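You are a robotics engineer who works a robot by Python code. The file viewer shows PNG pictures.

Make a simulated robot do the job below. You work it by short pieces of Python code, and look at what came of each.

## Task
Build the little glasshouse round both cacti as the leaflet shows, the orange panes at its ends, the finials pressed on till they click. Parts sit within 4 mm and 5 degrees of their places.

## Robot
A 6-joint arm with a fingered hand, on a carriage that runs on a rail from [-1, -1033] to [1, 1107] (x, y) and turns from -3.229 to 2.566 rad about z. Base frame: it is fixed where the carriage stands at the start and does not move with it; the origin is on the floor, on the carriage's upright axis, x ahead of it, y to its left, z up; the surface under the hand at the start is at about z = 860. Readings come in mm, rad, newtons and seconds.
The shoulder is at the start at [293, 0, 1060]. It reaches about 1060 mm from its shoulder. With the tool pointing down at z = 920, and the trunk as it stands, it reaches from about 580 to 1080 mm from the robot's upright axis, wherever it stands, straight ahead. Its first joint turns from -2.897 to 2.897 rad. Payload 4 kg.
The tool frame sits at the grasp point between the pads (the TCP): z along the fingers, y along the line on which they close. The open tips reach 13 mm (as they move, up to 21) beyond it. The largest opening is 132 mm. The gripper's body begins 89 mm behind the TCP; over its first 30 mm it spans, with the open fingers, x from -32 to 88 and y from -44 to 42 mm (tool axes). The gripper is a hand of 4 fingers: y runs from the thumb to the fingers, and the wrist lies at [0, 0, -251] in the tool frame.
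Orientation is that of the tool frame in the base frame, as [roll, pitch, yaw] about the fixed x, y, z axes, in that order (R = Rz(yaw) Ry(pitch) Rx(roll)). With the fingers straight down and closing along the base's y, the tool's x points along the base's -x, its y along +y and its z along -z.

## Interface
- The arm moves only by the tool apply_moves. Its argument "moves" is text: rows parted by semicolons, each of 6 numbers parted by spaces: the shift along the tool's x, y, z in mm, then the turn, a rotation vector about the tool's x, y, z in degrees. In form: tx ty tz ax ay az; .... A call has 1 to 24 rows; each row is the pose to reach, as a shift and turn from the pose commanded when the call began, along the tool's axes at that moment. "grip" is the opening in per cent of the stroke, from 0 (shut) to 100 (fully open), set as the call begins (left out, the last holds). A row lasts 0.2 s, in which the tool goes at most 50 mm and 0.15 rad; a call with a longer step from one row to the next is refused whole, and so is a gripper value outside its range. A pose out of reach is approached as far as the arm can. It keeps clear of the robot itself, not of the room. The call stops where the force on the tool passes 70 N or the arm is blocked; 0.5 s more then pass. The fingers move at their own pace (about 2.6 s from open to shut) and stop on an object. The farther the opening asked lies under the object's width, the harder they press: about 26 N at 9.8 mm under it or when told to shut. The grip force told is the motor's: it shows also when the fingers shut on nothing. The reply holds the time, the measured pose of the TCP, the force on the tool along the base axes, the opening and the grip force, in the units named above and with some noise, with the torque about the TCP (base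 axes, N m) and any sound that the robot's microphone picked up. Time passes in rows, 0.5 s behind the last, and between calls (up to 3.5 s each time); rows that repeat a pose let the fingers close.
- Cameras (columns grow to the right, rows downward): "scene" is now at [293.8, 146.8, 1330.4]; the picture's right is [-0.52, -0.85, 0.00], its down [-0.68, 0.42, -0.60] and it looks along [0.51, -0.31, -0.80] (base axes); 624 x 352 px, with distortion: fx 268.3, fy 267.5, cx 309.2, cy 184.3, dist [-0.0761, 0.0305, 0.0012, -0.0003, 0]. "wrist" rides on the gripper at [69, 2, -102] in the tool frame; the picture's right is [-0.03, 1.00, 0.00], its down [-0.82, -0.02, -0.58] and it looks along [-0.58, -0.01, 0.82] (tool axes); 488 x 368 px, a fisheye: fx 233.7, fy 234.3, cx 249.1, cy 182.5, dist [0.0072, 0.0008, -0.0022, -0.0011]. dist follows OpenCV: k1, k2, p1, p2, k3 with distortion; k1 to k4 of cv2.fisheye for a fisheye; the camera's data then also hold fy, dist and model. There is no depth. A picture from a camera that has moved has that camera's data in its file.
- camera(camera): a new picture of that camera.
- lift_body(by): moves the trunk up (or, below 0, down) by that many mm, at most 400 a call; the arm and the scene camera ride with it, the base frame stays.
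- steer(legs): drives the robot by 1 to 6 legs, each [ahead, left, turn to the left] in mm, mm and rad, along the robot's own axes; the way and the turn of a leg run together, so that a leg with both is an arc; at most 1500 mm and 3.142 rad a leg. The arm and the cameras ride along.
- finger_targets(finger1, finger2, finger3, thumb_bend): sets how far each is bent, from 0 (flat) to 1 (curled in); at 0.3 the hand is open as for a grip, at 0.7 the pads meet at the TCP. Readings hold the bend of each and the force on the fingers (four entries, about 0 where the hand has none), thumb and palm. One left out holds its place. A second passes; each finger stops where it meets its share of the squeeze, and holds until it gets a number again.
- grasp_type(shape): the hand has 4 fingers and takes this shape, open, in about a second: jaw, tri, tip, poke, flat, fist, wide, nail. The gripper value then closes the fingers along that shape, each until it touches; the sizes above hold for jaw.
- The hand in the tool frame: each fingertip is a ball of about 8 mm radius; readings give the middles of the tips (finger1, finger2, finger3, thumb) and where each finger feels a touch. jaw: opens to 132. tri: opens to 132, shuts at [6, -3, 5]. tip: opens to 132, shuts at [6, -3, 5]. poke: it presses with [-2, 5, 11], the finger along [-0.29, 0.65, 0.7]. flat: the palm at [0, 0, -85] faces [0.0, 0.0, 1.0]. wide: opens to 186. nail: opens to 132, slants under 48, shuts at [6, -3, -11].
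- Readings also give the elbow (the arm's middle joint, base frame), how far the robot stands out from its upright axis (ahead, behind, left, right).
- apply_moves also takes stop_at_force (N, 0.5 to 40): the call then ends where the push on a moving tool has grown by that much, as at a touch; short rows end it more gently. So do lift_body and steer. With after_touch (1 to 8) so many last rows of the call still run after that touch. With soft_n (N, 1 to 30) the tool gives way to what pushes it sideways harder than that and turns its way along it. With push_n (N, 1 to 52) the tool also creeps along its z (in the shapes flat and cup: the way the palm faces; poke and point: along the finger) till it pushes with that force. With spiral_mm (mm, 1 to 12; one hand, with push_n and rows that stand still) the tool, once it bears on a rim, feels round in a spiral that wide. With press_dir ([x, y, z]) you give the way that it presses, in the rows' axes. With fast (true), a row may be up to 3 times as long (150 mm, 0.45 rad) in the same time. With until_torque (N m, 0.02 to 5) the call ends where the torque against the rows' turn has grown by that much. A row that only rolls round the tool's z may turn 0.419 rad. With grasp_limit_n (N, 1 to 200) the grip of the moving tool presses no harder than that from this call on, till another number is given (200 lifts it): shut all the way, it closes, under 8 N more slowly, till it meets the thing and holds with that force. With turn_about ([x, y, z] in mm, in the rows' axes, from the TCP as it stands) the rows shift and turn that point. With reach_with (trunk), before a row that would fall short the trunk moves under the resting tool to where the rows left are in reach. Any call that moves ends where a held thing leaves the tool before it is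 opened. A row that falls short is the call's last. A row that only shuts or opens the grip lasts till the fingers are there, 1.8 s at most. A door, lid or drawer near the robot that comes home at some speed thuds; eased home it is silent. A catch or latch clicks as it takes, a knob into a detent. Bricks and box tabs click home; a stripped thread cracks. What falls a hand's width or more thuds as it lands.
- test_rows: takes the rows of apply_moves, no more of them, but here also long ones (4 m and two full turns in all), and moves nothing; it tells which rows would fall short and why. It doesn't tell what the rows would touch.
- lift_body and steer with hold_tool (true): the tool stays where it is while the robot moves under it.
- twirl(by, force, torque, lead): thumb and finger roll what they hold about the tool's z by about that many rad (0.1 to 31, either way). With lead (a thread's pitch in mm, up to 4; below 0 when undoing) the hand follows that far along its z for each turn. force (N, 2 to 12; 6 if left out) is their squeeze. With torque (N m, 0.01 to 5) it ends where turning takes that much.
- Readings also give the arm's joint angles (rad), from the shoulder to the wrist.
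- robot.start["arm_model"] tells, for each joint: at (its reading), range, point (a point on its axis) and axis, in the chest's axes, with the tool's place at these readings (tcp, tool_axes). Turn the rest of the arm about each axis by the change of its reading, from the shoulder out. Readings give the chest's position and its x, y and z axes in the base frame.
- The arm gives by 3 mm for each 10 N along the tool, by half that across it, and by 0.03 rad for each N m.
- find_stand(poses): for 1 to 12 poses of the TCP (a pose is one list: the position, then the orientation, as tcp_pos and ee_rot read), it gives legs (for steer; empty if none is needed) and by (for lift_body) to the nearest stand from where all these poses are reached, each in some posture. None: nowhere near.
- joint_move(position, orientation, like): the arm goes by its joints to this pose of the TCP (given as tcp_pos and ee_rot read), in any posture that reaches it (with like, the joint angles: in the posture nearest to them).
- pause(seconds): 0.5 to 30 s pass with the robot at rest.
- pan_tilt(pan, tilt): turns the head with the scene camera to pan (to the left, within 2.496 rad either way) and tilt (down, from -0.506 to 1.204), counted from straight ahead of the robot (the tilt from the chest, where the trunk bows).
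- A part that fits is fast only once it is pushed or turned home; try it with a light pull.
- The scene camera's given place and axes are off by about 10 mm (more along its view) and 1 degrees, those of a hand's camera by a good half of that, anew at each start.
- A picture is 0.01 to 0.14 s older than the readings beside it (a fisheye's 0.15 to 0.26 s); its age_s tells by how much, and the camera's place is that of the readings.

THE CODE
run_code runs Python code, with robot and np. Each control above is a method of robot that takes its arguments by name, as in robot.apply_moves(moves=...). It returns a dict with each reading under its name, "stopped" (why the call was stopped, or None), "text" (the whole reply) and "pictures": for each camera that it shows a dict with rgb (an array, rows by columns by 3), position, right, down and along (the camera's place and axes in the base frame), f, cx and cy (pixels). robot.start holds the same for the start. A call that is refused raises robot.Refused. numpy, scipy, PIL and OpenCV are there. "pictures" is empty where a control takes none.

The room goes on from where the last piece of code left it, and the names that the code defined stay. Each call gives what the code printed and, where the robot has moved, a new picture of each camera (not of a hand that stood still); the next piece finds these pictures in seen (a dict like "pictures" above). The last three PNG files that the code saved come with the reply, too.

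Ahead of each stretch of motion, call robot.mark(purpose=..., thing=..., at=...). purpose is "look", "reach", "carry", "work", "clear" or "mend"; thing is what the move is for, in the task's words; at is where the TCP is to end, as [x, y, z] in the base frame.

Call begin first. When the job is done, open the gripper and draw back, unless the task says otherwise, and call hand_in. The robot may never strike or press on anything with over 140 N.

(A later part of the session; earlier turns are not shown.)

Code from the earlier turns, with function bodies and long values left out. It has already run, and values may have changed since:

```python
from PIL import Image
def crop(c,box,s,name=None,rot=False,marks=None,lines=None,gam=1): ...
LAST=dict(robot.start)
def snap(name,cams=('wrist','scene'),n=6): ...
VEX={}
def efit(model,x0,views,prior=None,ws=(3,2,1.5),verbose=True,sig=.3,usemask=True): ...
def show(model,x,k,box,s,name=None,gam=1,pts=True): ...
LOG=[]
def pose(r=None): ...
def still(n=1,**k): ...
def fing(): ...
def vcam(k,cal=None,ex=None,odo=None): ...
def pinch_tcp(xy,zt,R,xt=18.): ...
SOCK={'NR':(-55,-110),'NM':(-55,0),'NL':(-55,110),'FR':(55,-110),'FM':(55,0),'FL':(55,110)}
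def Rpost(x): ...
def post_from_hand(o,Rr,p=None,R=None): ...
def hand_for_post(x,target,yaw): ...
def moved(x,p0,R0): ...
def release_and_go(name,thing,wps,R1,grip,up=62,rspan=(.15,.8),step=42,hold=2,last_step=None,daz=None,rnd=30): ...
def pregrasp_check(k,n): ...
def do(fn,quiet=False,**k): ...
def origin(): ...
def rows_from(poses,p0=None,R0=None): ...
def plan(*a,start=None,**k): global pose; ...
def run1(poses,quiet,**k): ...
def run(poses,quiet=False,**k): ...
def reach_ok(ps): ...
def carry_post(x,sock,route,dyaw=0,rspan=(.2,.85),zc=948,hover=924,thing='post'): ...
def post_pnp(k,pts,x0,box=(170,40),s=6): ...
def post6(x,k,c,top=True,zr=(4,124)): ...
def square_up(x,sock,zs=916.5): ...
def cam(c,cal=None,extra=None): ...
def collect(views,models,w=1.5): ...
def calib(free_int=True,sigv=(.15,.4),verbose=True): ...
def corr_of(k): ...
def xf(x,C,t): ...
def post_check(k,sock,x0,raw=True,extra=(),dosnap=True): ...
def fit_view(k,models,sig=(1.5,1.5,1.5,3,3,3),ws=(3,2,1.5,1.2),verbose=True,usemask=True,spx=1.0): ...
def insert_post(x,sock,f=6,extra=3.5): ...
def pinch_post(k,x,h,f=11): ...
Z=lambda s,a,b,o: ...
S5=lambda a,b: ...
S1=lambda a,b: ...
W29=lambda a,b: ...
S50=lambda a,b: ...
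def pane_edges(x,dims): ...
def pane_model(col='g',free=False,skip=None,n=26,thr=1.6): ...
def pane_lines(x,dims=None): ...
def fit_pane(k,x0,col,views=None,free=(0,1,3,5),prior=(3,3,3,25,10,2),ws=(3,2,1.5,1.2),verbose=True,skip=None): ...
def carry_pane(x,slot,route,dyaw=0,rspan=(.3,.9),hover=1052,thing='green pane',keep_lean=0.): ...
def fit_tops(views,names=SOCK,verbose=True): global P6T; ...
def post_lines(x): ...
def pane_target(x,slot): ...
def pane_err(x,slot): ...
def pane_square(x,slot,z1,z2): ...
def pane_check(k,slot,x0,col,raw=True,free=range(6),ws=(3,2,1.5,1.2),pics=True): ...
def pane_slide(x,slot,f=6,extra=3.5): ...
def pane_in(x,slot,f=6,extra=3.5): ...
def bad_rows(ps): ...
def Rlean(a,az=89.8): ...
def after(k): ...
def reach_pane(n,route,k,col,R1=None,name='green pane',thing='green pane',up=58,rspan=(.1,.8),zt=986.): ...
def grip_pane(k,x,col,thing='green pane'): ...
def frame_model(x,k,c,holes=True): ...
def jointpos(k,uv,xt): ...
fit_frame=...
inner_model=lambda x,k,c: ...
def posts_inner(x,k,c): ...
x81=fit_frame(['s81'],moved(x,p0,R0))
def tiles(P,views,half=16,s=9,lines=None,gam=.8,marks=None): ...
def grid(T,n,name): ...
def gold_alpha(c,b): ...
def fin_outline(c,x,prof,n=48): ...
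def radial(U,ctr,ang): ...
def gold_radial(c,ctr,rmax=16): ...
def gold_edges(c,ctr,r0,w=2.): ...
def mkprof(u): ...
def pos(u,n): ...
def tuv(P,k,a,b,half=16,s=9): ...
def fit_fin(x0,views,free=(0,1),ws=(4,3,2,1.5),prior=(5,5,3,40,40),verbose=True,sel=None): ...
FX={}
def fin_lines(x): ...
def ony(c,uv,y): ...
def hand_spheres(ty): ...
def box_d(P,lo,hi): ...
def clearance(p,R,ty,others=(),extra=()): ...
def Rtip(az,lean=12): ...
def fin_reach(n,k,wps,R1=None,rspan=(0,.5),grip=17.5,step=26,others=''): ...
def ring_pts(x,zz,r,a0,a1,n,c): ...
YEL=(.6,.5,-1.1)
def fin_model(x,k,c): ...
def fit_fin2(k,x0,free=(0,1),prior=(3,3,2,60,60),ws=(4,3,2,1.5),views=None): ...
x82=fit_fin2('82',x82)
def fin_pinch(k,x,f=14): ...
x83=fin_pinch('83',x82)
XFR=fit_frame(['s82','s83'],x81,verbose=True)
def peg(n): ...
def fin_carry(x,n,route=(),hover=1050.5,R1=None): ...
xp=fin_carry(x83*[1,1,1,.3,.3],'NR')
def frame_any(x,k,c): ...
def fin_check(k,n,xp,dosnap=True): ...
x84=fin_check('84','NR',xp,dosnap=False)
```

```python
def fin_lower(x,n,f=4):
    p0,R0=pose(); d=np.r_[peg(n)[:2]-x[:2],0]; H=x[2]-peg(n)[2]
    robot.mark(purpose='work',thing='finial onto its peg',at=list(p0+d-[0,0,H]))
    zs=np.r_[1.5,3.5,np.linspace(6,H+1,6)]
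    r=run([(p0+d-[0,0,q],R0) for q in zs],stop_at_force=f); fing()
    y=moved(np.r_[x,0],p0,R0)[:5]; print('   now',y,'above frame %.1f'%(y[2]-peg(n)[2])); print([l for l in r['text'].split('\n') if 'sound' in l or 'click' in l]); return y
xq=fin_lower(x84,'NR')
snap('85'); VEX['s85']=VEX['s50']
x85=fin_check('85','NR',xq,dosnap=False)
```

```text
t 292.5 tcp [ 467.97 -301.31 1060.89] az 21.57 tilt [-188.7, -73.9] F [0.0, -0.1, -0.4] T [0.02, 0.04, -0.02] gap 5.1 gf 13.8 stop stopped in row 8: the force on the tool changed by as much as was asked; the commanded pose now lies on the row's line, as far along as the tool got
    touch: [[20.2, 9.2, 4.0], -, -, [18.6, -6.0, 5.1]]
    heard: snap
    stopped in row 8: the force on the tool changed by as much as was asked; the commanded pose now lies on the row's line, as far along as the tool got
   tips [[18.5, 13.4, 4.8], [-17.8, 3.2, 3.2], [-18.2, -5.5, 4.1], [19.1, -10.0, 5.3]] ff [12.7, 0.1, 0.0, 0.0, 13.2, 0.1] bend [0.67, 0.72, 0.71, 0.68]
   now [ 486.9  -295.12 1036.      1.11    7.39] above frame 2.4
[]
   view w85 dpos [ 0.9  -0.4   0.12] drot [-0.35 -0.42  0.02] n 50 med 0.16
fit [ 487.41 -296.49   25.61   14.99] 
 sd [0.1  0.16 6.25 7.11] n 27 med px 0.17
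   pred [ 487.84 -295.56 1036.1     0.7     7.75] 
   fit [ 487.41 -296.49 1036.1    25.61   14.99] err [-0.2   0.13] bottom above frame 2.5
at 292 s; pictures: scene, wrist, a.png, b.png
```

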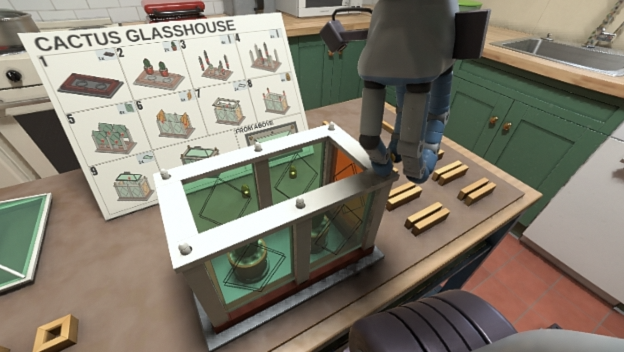

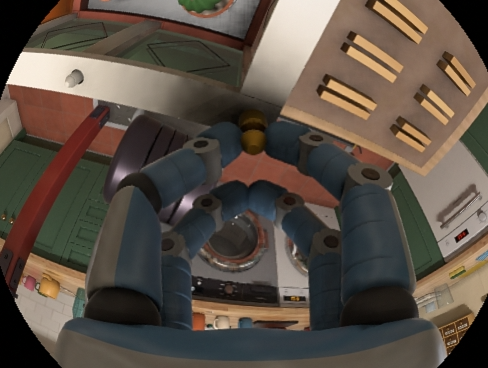

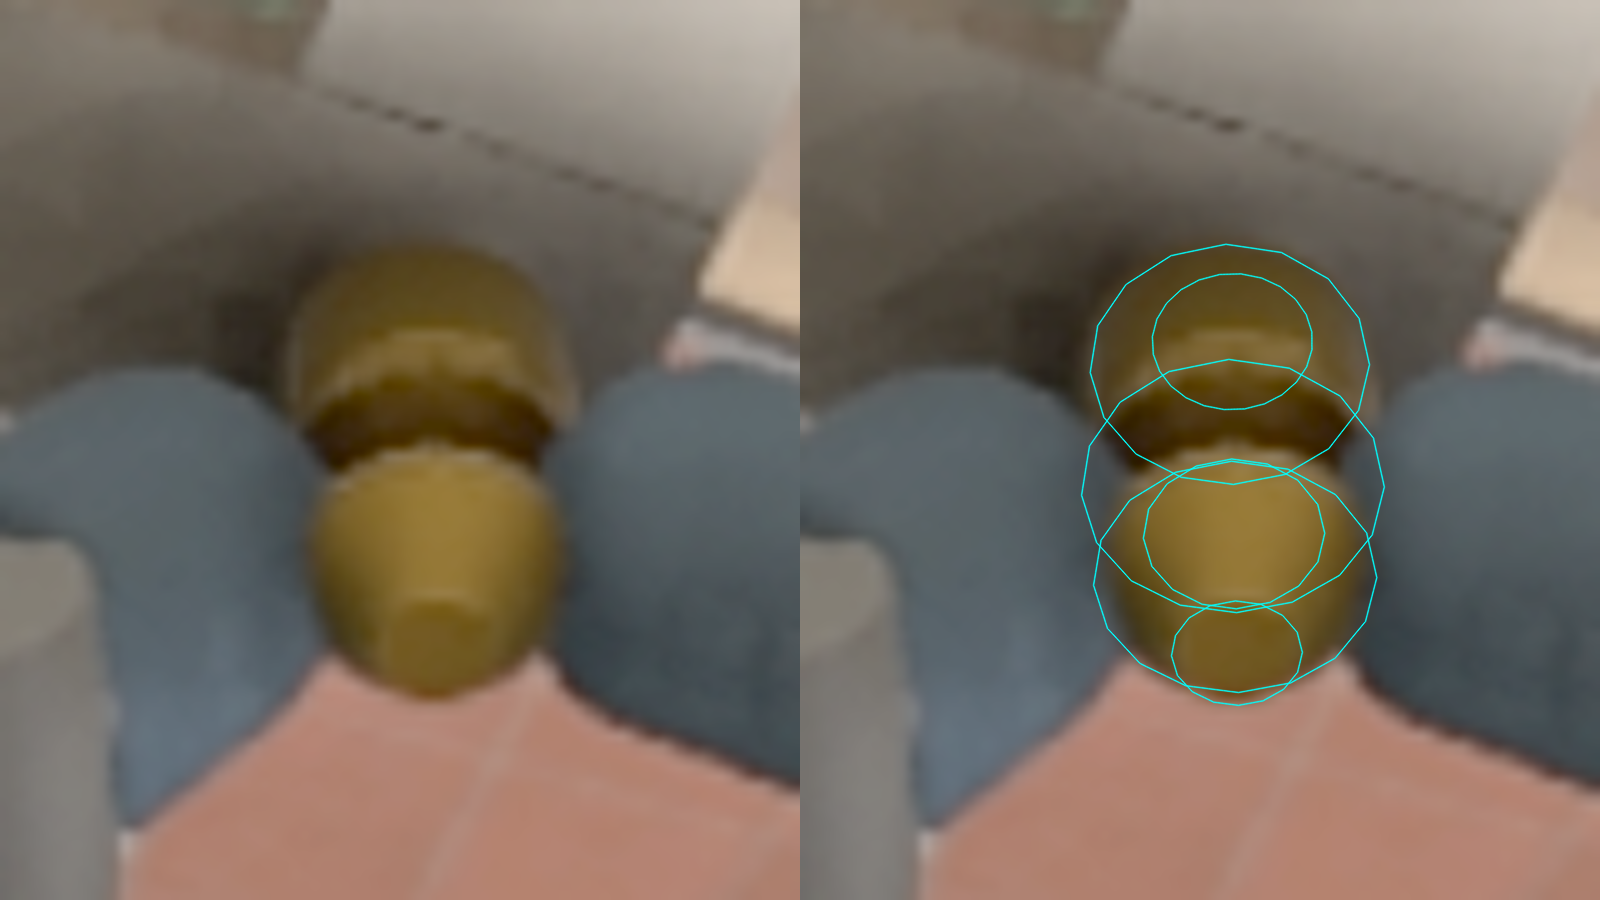

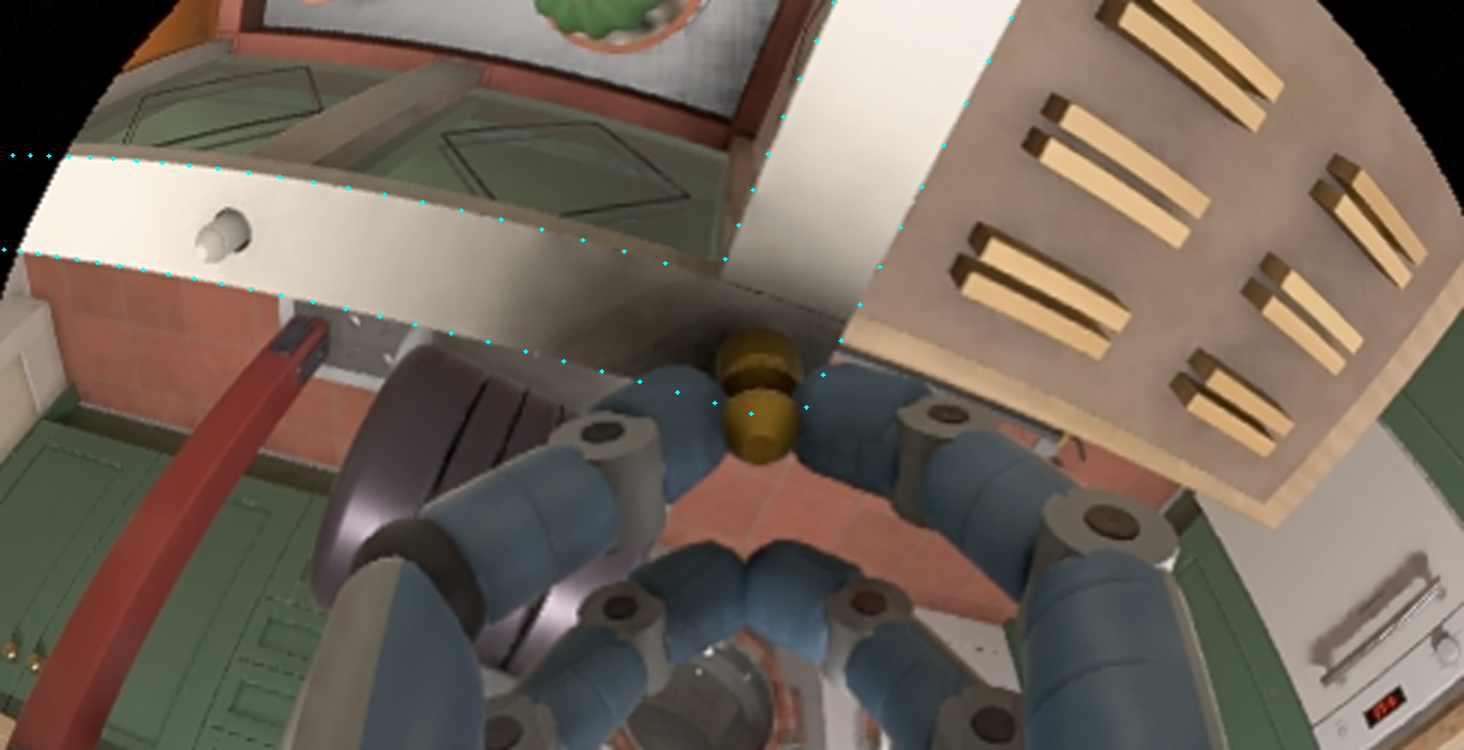

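```python
print([(i,r.get('heard')) for i,(k,r,p) in enumerate(LOG) if r.get('heard')])
p0,R0=pose()
robot.mark(purpose='work',thing='finial pressed home',at=list(p0-[0,0,2.4]))
r=run([(p0-[0,0,q],R0) for q in (1.5,3,4.2,4.2,4.2)],stop_at_force=14); fing()
print('moved',pose()[0]-p0)
xq=moved(np.r_[x85,0],p0,R0)[:5]
x86=fin_check('86','NR',xq)
```

```text
[(101, 'snap')]
t 293.6 tcp [ 468.59 -302.83 1059.99] az 21.60 tilt [-182.2, -75.6] F [-1.6, 0.4, 7.9] T [0.06, -0.19, 0.0] gap 5.3 gf 14.1 stop None
    mean force: [-0.46, 0.72, 8.4]
    touch: [[19.2, 10.1, 4.3], -, -, [19.0, -4.7, 5.2]]
   tips [[18.5, 13.4, 4.8], [-17.8, 3.2, 3.2], [-18.2, -5.5, 4.1], [18.8, -8.5, 3.7]] ff [15.4, 0.0, 0.0, 0.0, 17.0, 0.0] bend [0.67, 0.72, 0.71, 0.68]
moved [ 0.62 -1.52 -0.9 ]
   view w86 dpos [0.4  0.94 0.33] drot [-0.33 -0.25 -0.72] n 49 med 0.13
fit [ 487.37 -296.69   30.65    2.66] 
 sd [0.09 0.13 5.94 6.64] n 31 med px 0.23
   pred [ 488.59 -297.08 1035.65   18.77   16.77] 
   fit [ 487.37 -296.69 1035.65   30.65    2.66] err [-0.24 -0.07] bottom above frame 2.1
at 294 s; pictures: scene, wrist, a.png, b.png
```

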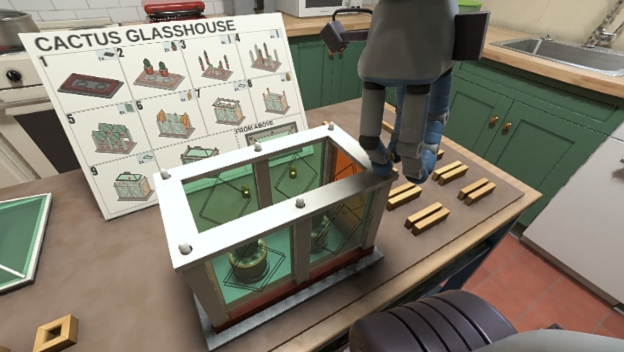

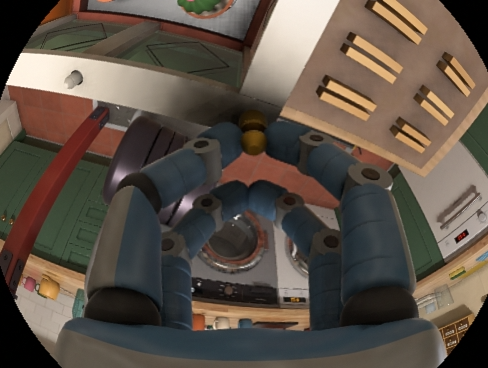

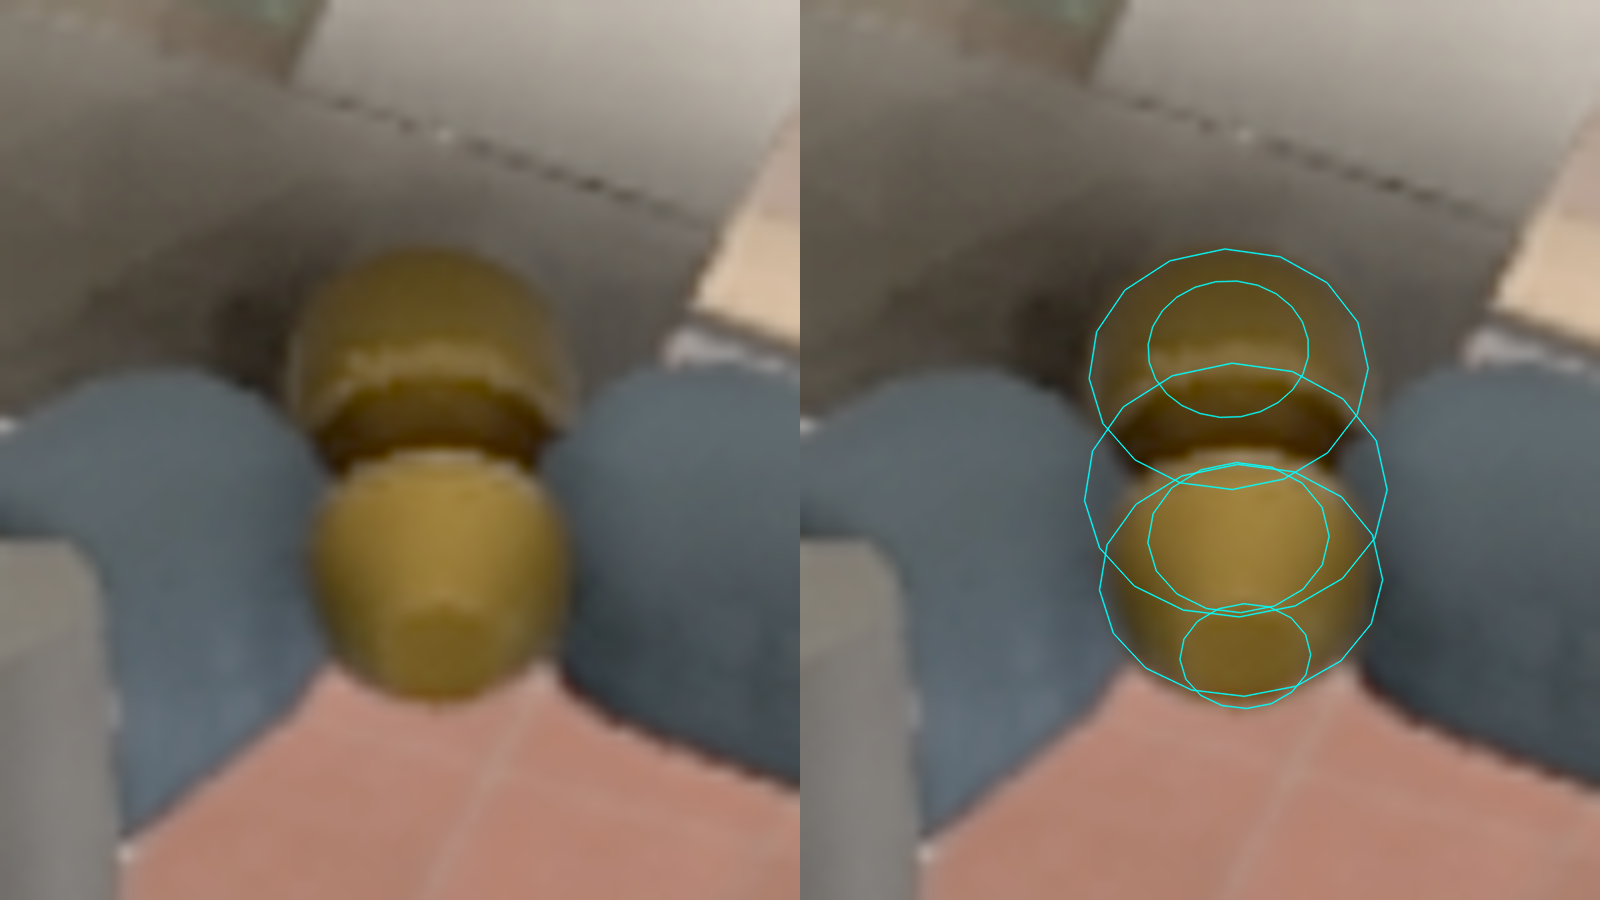

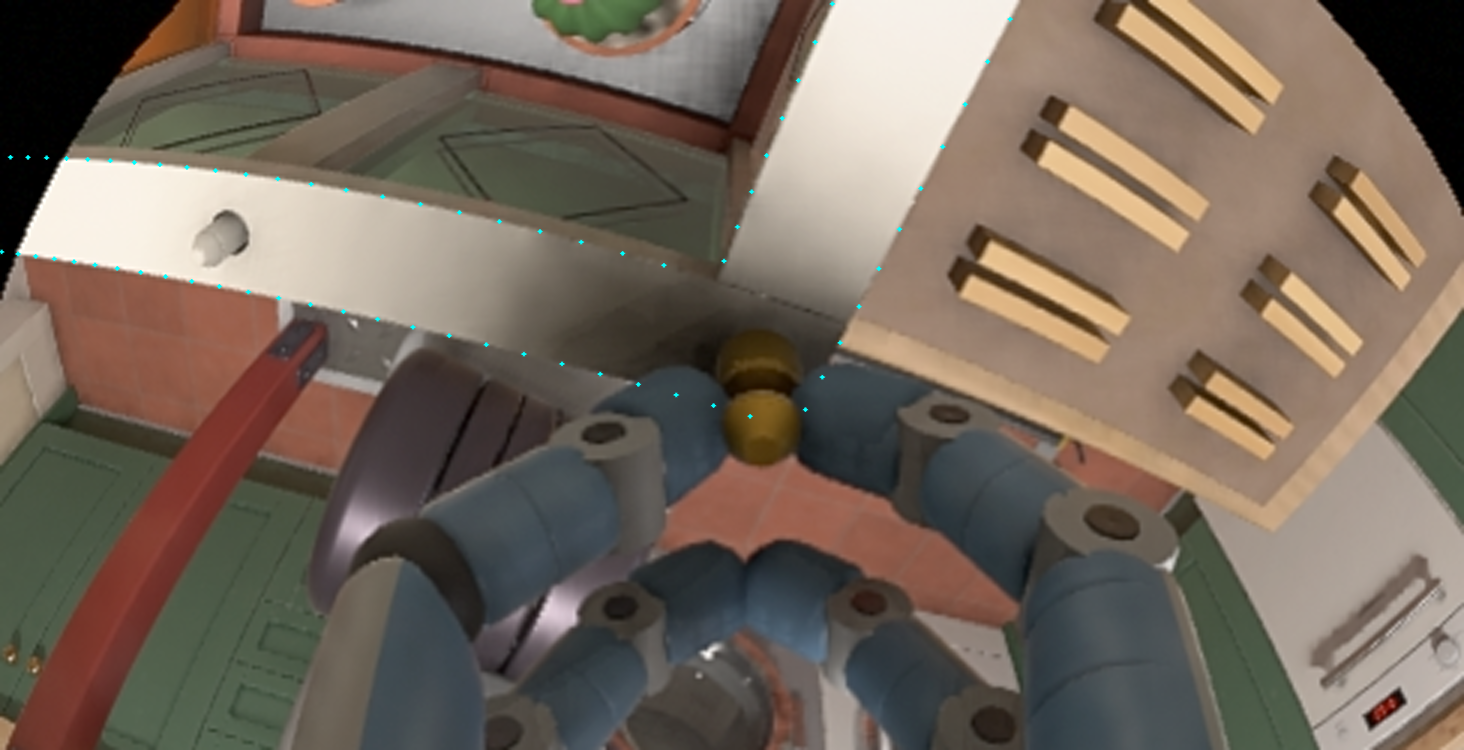

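```python
robot.mark(purpose='work',thing='finial, light pull check',at=list(p0+[0,0,1.8]))
r=do(robot.apply_moves,moves='; '.join(' '.join('%.2f'%v for v in np.r_[R0.T@[0,0,q],0,0,0]) for q in (3,6.,6.,6.))); fing()
print('hand moved',pose()[0]-p0)
snap('87'); VEX['s87']=VEX['s50']
for k in ('s83','s86','s87'):
    x=fit_frame([k],XFR,verbose=False); print(k,x,'NR corner z %.2f'%(x[:3]+Rpost(x)@np.r_[SOCK['NR'],0])[2])
Image.fromarray(np.hstack([crop(vcam(k),(350,140,410,270),8,gam=.7) for k in('s83','s86','s87')])).save('a.png')
```

```text
t 294.6 tcp [ 468.74 -302.45 1062.62] az 21.56 tilt [-186.9, -76.6] F [-0.2, 0.4, -1.9] T [0.05, -0.01, 0.0] gap 4.9 gf 14.2 stop None
    mean force: [0.26, 0.29, -1.4]
    touch: [[19.2, 9.0, 4.1], -, -, [18.5, -5.1, 4.1]]
   tips [[18.5, 13.4, 4.8], [-17.8, 3.2, 3.2], [-18.2, -5.5, 4.1], [19.1, -8.9, 4.1]] ff [13.1, 0.0, 0.0, 0.0, 14.0, 0.0] bend [0.67, 0.72, 0.71, 0.68]
hand moved [ 0.77 -1.13  1.73]
s83 [ 542.44 -186.52 1033.8    -2.81   -0.67    0.09] NR corner z 1033.57
s86 [ 542.72 -186.28 1033.9    -2.62   -0.95    0.19] NR corner z 1033.65
s87 [ 542.4  -186.73 1034.82   -2.05    6.81    0.06] NR corner z 1035.45
at 295 s; pictures: scene, wrist, a.png
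```

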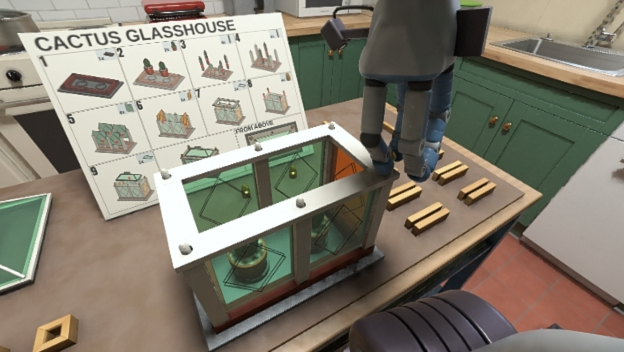

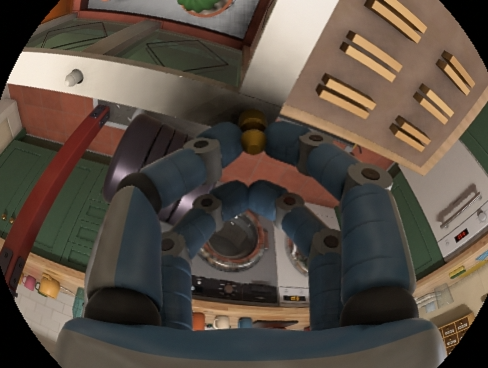

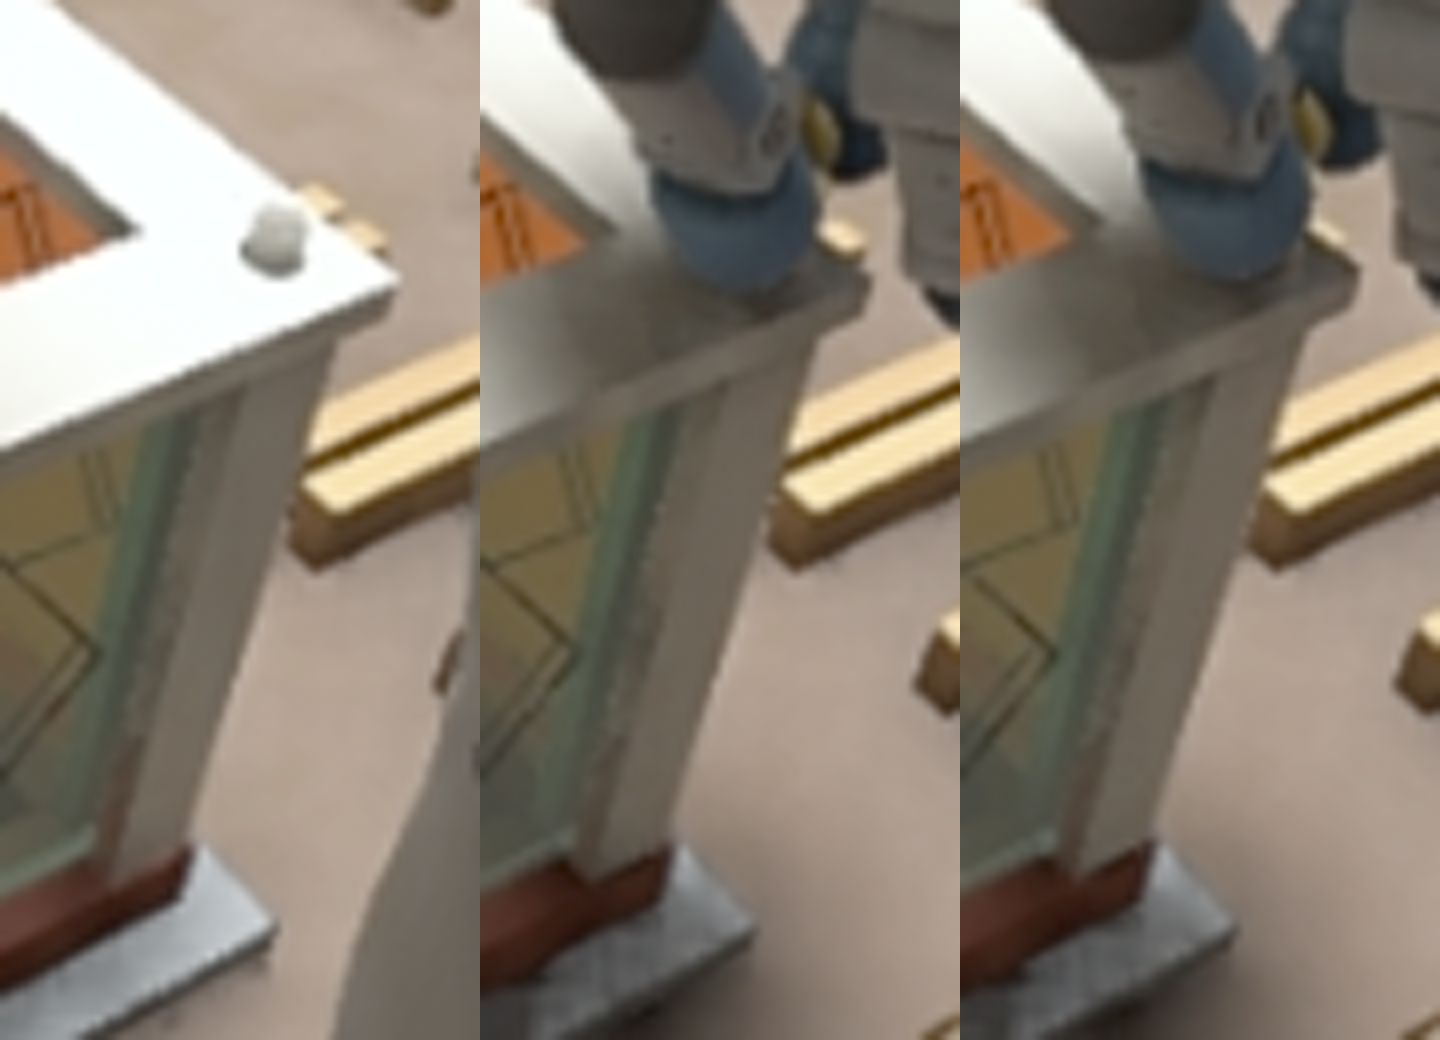

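```python
def fin_release(down=2.6,grip=17.5):
    p,R=pose()
    robot.mark(purpose='work',thing='finial pressed home',at=list(p-[0,0,down]))
    run([(p-[0,0,down],R)]*2)
    p,R=pose(); robot.mark(purpose='clear',thing='finial',at=list(p+[0,0,27]))
    run([(p,R)]*3+[(p+[0,0,d],R) for d in (10,27,27)],grip=grip,quiet=True)
fin_release()
RF=Rtip(20)
def fin_reach(n,k,wps,R1=None,rspan=(0,.5),grip=17.5,step=32,others='',ztop=1082):
    R1=RF if R1 is None else R1; t=pinch_tcp(FX[n][:2],868.3+17.8+2,R1,18.5)
    ps=plan([np.array(q,float) for q in wps]+[np.r_[t[0]+7,t[1],ztop],t+[6,0,80],t],R1,step=step,astep=.14,rnd=30,rspan=rspan,hold=2)
    cl=np.array([clearance(q,Rq,24,[FX[m] for m in others]+[peg(s) for s in DONEF]) for q,Rq in ps]); print('rows',len(ps),'min clearance',cl.min(0).round())
    robot.mark(purpose='reach',thing='finial',at=list(t-[0,0,2]))
    if cl.min()<5 or not reach_ok(ps): return None
    run(ps,grip=grip); fing(); snap(k); VEX['s'+k]=VEX['s50']
    x=fit_fin2(k,np.r_[FX[n][:2],868.3,0,0],ws=(9,6,4,3,2,1.5)); p,R=pose(); print('   neck in hand',R.T@(x[:3]+[0,0,17.8]-p))
    c=vcam('w'+k); Image.fromarray(np.hstack([crop(c,(200,85,300,185),8,gam=.55),crop(c,(200,85,300,185),8,gam=.55,lines=fin_lines(x))])).save('a.png'); return x
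DONEF=['NR']
x88=fin_reach('B','88',[],others='AD',ztop=1086)
print(fit_frame(['s88'],XFR,verbose=False)); crop(vcam('s88'),(330,110,430,270),8,'b.png',gam=.8)
```

```text
t 295.0 tcp [ 467.32 -302.65 1061.55] az 21.69 tilt [-187.7, -75.3] F [-0.1, -0.4, -0.7] T [0.02, 0.03, 0.01] gap 4.9 gf 14.3 stop None
    touch: [[18.3, 8.9, 4.0], -, -, [19.2, -4.4, 5.1]]
rows 17 min clearance [29. 32. 16.]
t 301.1 tcp [ 681.67 -189.68  897.31] az 20.14 tilt [-201.5, -68.5] F [-0.4, 0.2, -0.1] T [0.02, -0.02, 0.02] gap 31.9 gf 0.0 stop None
    mean force: [0.04, -0.32, -0.04]
   tips [[17.9, 23.7, 4.9], [-18.0, 23.8, 5.0], [-17.5, -23.7, 4.5], [19.2, -25.1, 6.0]] ff [0.0, 0.1, 0.0, 0.0, 0.0, 0.1] bend [0.6, 0.6, 0.61, 0.61]
fit [ 697.21 -185.07] 
 sd [0.08 0.08] n 26 med px 0.18
   neck in hand [18.19  1.06  7.5 ]
[ 542.71 -185.77 1033.69   -3.85    0.02    0.06]
at 301 s; pictures: scene, wrist, a.png, b.png
```

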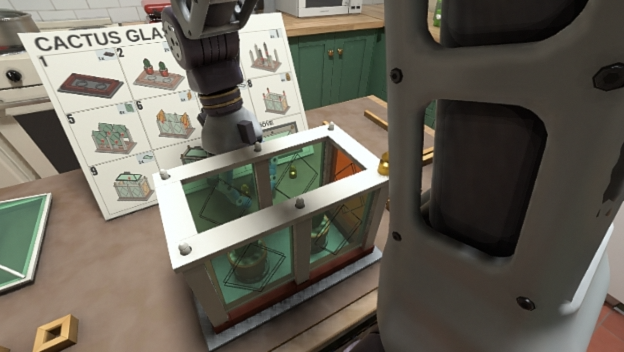

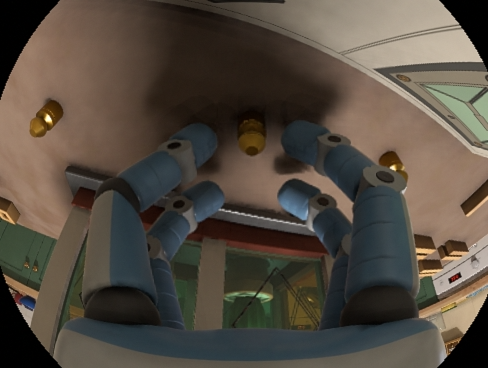

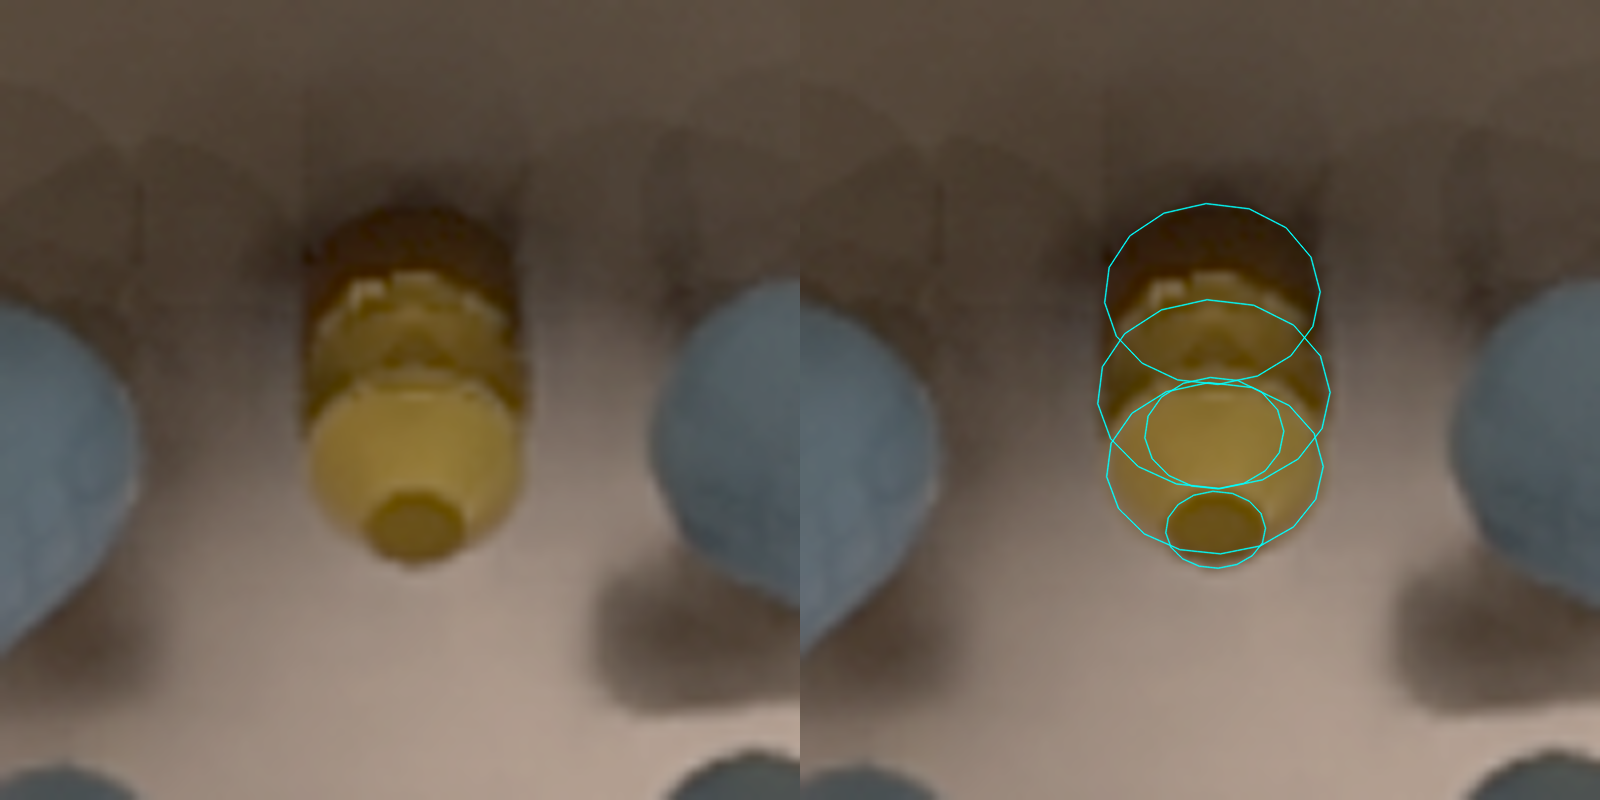

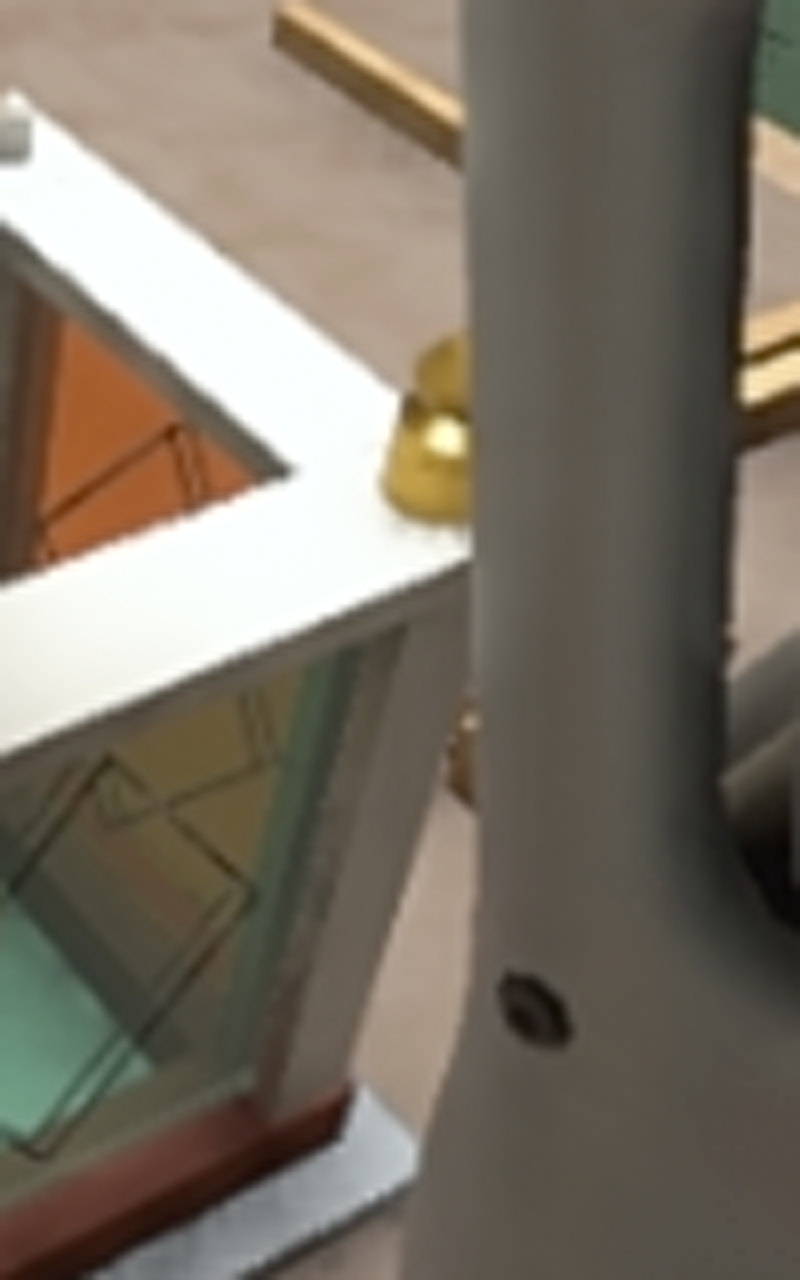

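```python
def fin_pinch(k,x,f=14):
    p,R=pose(); t=pinch_tcp(x[:2],x[2]+17.6,R,18.5); print('   shift',t-p)
    robot.mark(purpose='reach',thing='finial',at=list(t))
    run([(t,R)]*9,grip=0,grasp_limit_n=f)
    if min(LAST['finger forces'][0],LAST['finger forces'][4])<4.5: still(2)
    fing(); snap(k); VEX['s'+k]=VEX['s50']
    y=fit_fin2(k,x,free=(0,1,3,4),ws=(7,5,3,2,1.5)); p,R=pose(); print('   finial',y,'neck in hand',R.T@(y[:3]+Rpost(np.r_[y,0])@[0,0,17.8]-p))
    c=vcam('w'+k); Image.fromarray(np.hstack([crop(c,(210,95,290,185),9,gam=.55),crop(c,(210,95,290,185),9,gam=.55,lines=fin_lines(y))])).save('a.png'); return y
x89=fin_pinch('89',x88)
XFR=fit_frame(['s88','s89'],XFR,verbose=True)
```

```text
shift [-0.43 -1.27 -2.59]
t 303.4 tcp [ 680.25 -189.29  896.07] az 20.11 tilt [-200.6, -69.9] F [0.6, 0.4, 1.0] T [-0.03, 0.01, -0.02] gap 6.0 gf 8.3 stop None
    mean force: [-0.21, -0.37, 0.44]
    touch: [[19.9, 7.8, 7.2], -, -, [20.1, -7.0, 6.6]]
   tips [[17.6, 13.1, 3.7], [-17.4, 3.2, 4.7], [-18.4, -7.2, 4.5], [18.7, -11.6, 4.9]] ff [6.3, 0.0, 0.0, 0.0, 5.9, 0.1] bend [0.67, 0.72, 0.71, 0.67]
fit [ 696.52 -183.44   11.05    7.44] 
 sd [0.13 0.17 6.86 8.02] n 27 med px 0.16
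   finial [ 696.52 -183.44  868.3    11.05    7.44] neck in hand [19.24  0.05  6.02]
fit [ 542.74 -185.76 1033.67   -3.89    0.17    0.05] 
 sd [0.12 0.04 0.11 0.9  0.9  0.05] n 352 med px 0.11
at 303 s; pictures: scene, wrist, a.png
```

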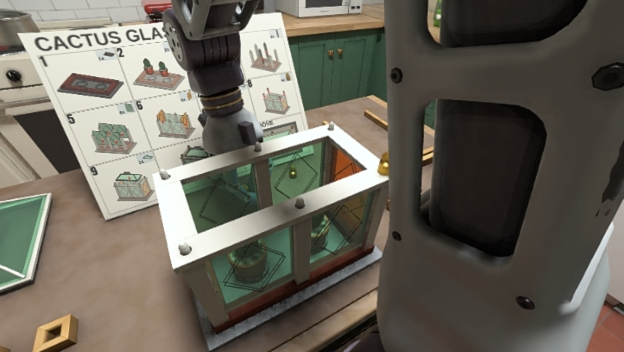

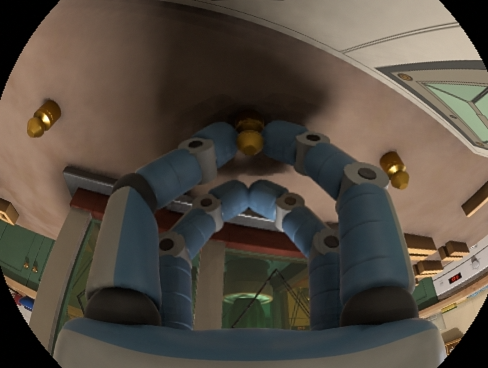

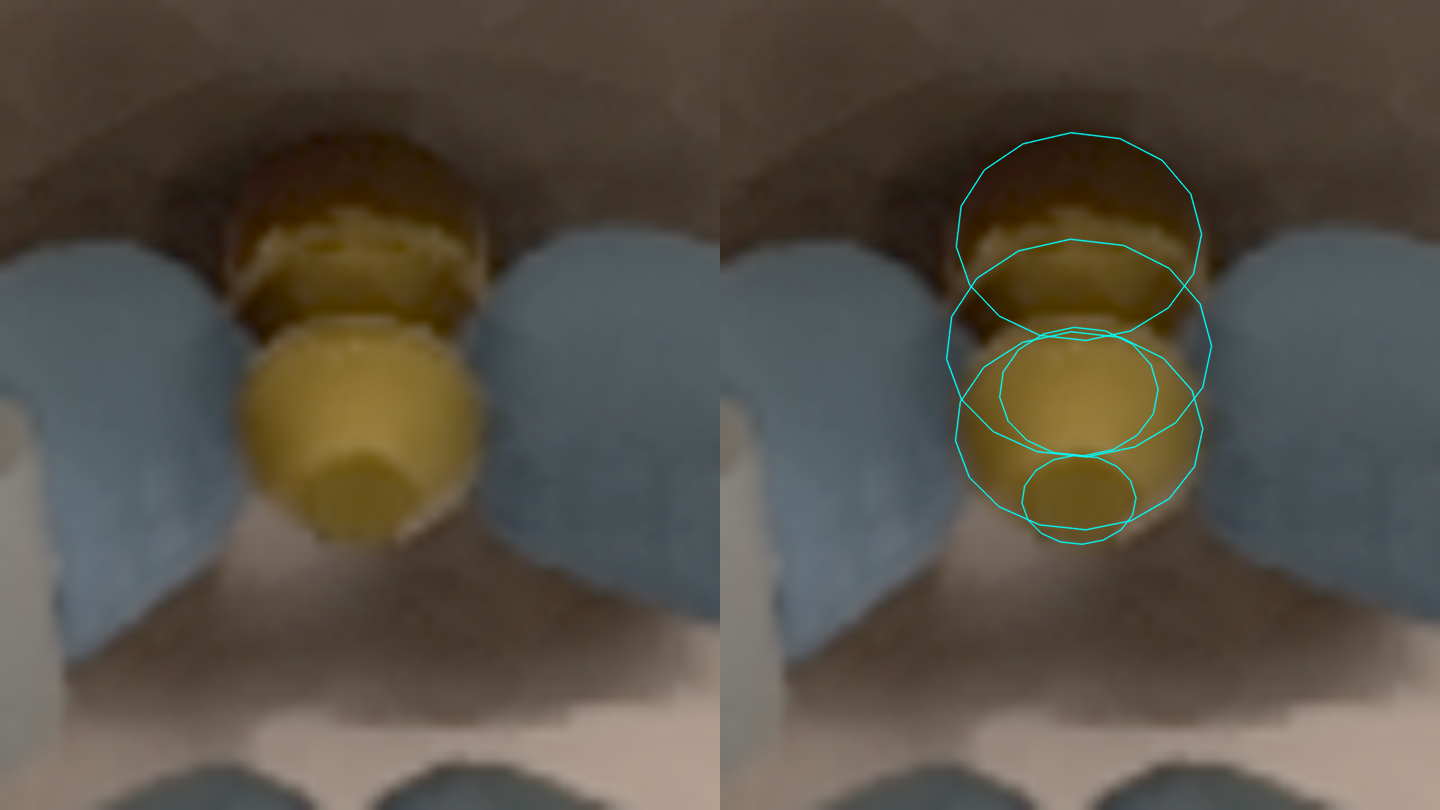

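```python
xp=fin_carry(x89*[1,1,1,.3,.3],'NL'); print(xp)
if xp is not None:
    x90=fin_check('90','NL',xp); crop(vcam('s90'),(110,150,260,290),8,'b.png',gam=.8,lines=fin_lines(x90))
```

```text
rows 18 min clearance [16. 34. 99.]
t 307.1 tcp [ 470.    -81.54 1073.98] az 20.04 tilt [-202.1, -69.1] F [0.2, -0.6, -0.2] T [-0.01, 0.01, 0.01] gap 5.7 gf 14.6 stop None
    mean force: [0.13, -0.04, -0.3]
    touch: [[18.9, 7.6, 5.6], -, -, [18.6, -7.2, 5.1]]
   tips [[18.1, 12.1, 4.7], [-18.0, 3.2, 4.4], [-17.9, -5.3, 4.8], [19.1, -11.5, 5.1]] ff [12.0, 0.0, 0.0, 0.0, 12.3, 0.0] bend [0.68, 0.72, 0.71, 0.67]
[ 486.23  -75.69 1046.19    4.75    1.69]
   view w90 dpos [ 0.88 -1.13  0.82] drot [-0.74 -0.42  0.55] n 84 med 0.10
fit [487.8  -75.97  11.08 -21.24] 
 sd [0.11 0.13 5.59 7.62] n 31 med px 0.22
   pred [ 487.17  -76.95 1047.      4.34    2.42] 
   fit [ 487.8   -75.97 1047.     11.08  -21.24] err [ 0.16 -0.15] bottom above frame 13.6
at 307 s; pictures: scene, wrist, a.png, b.png
```

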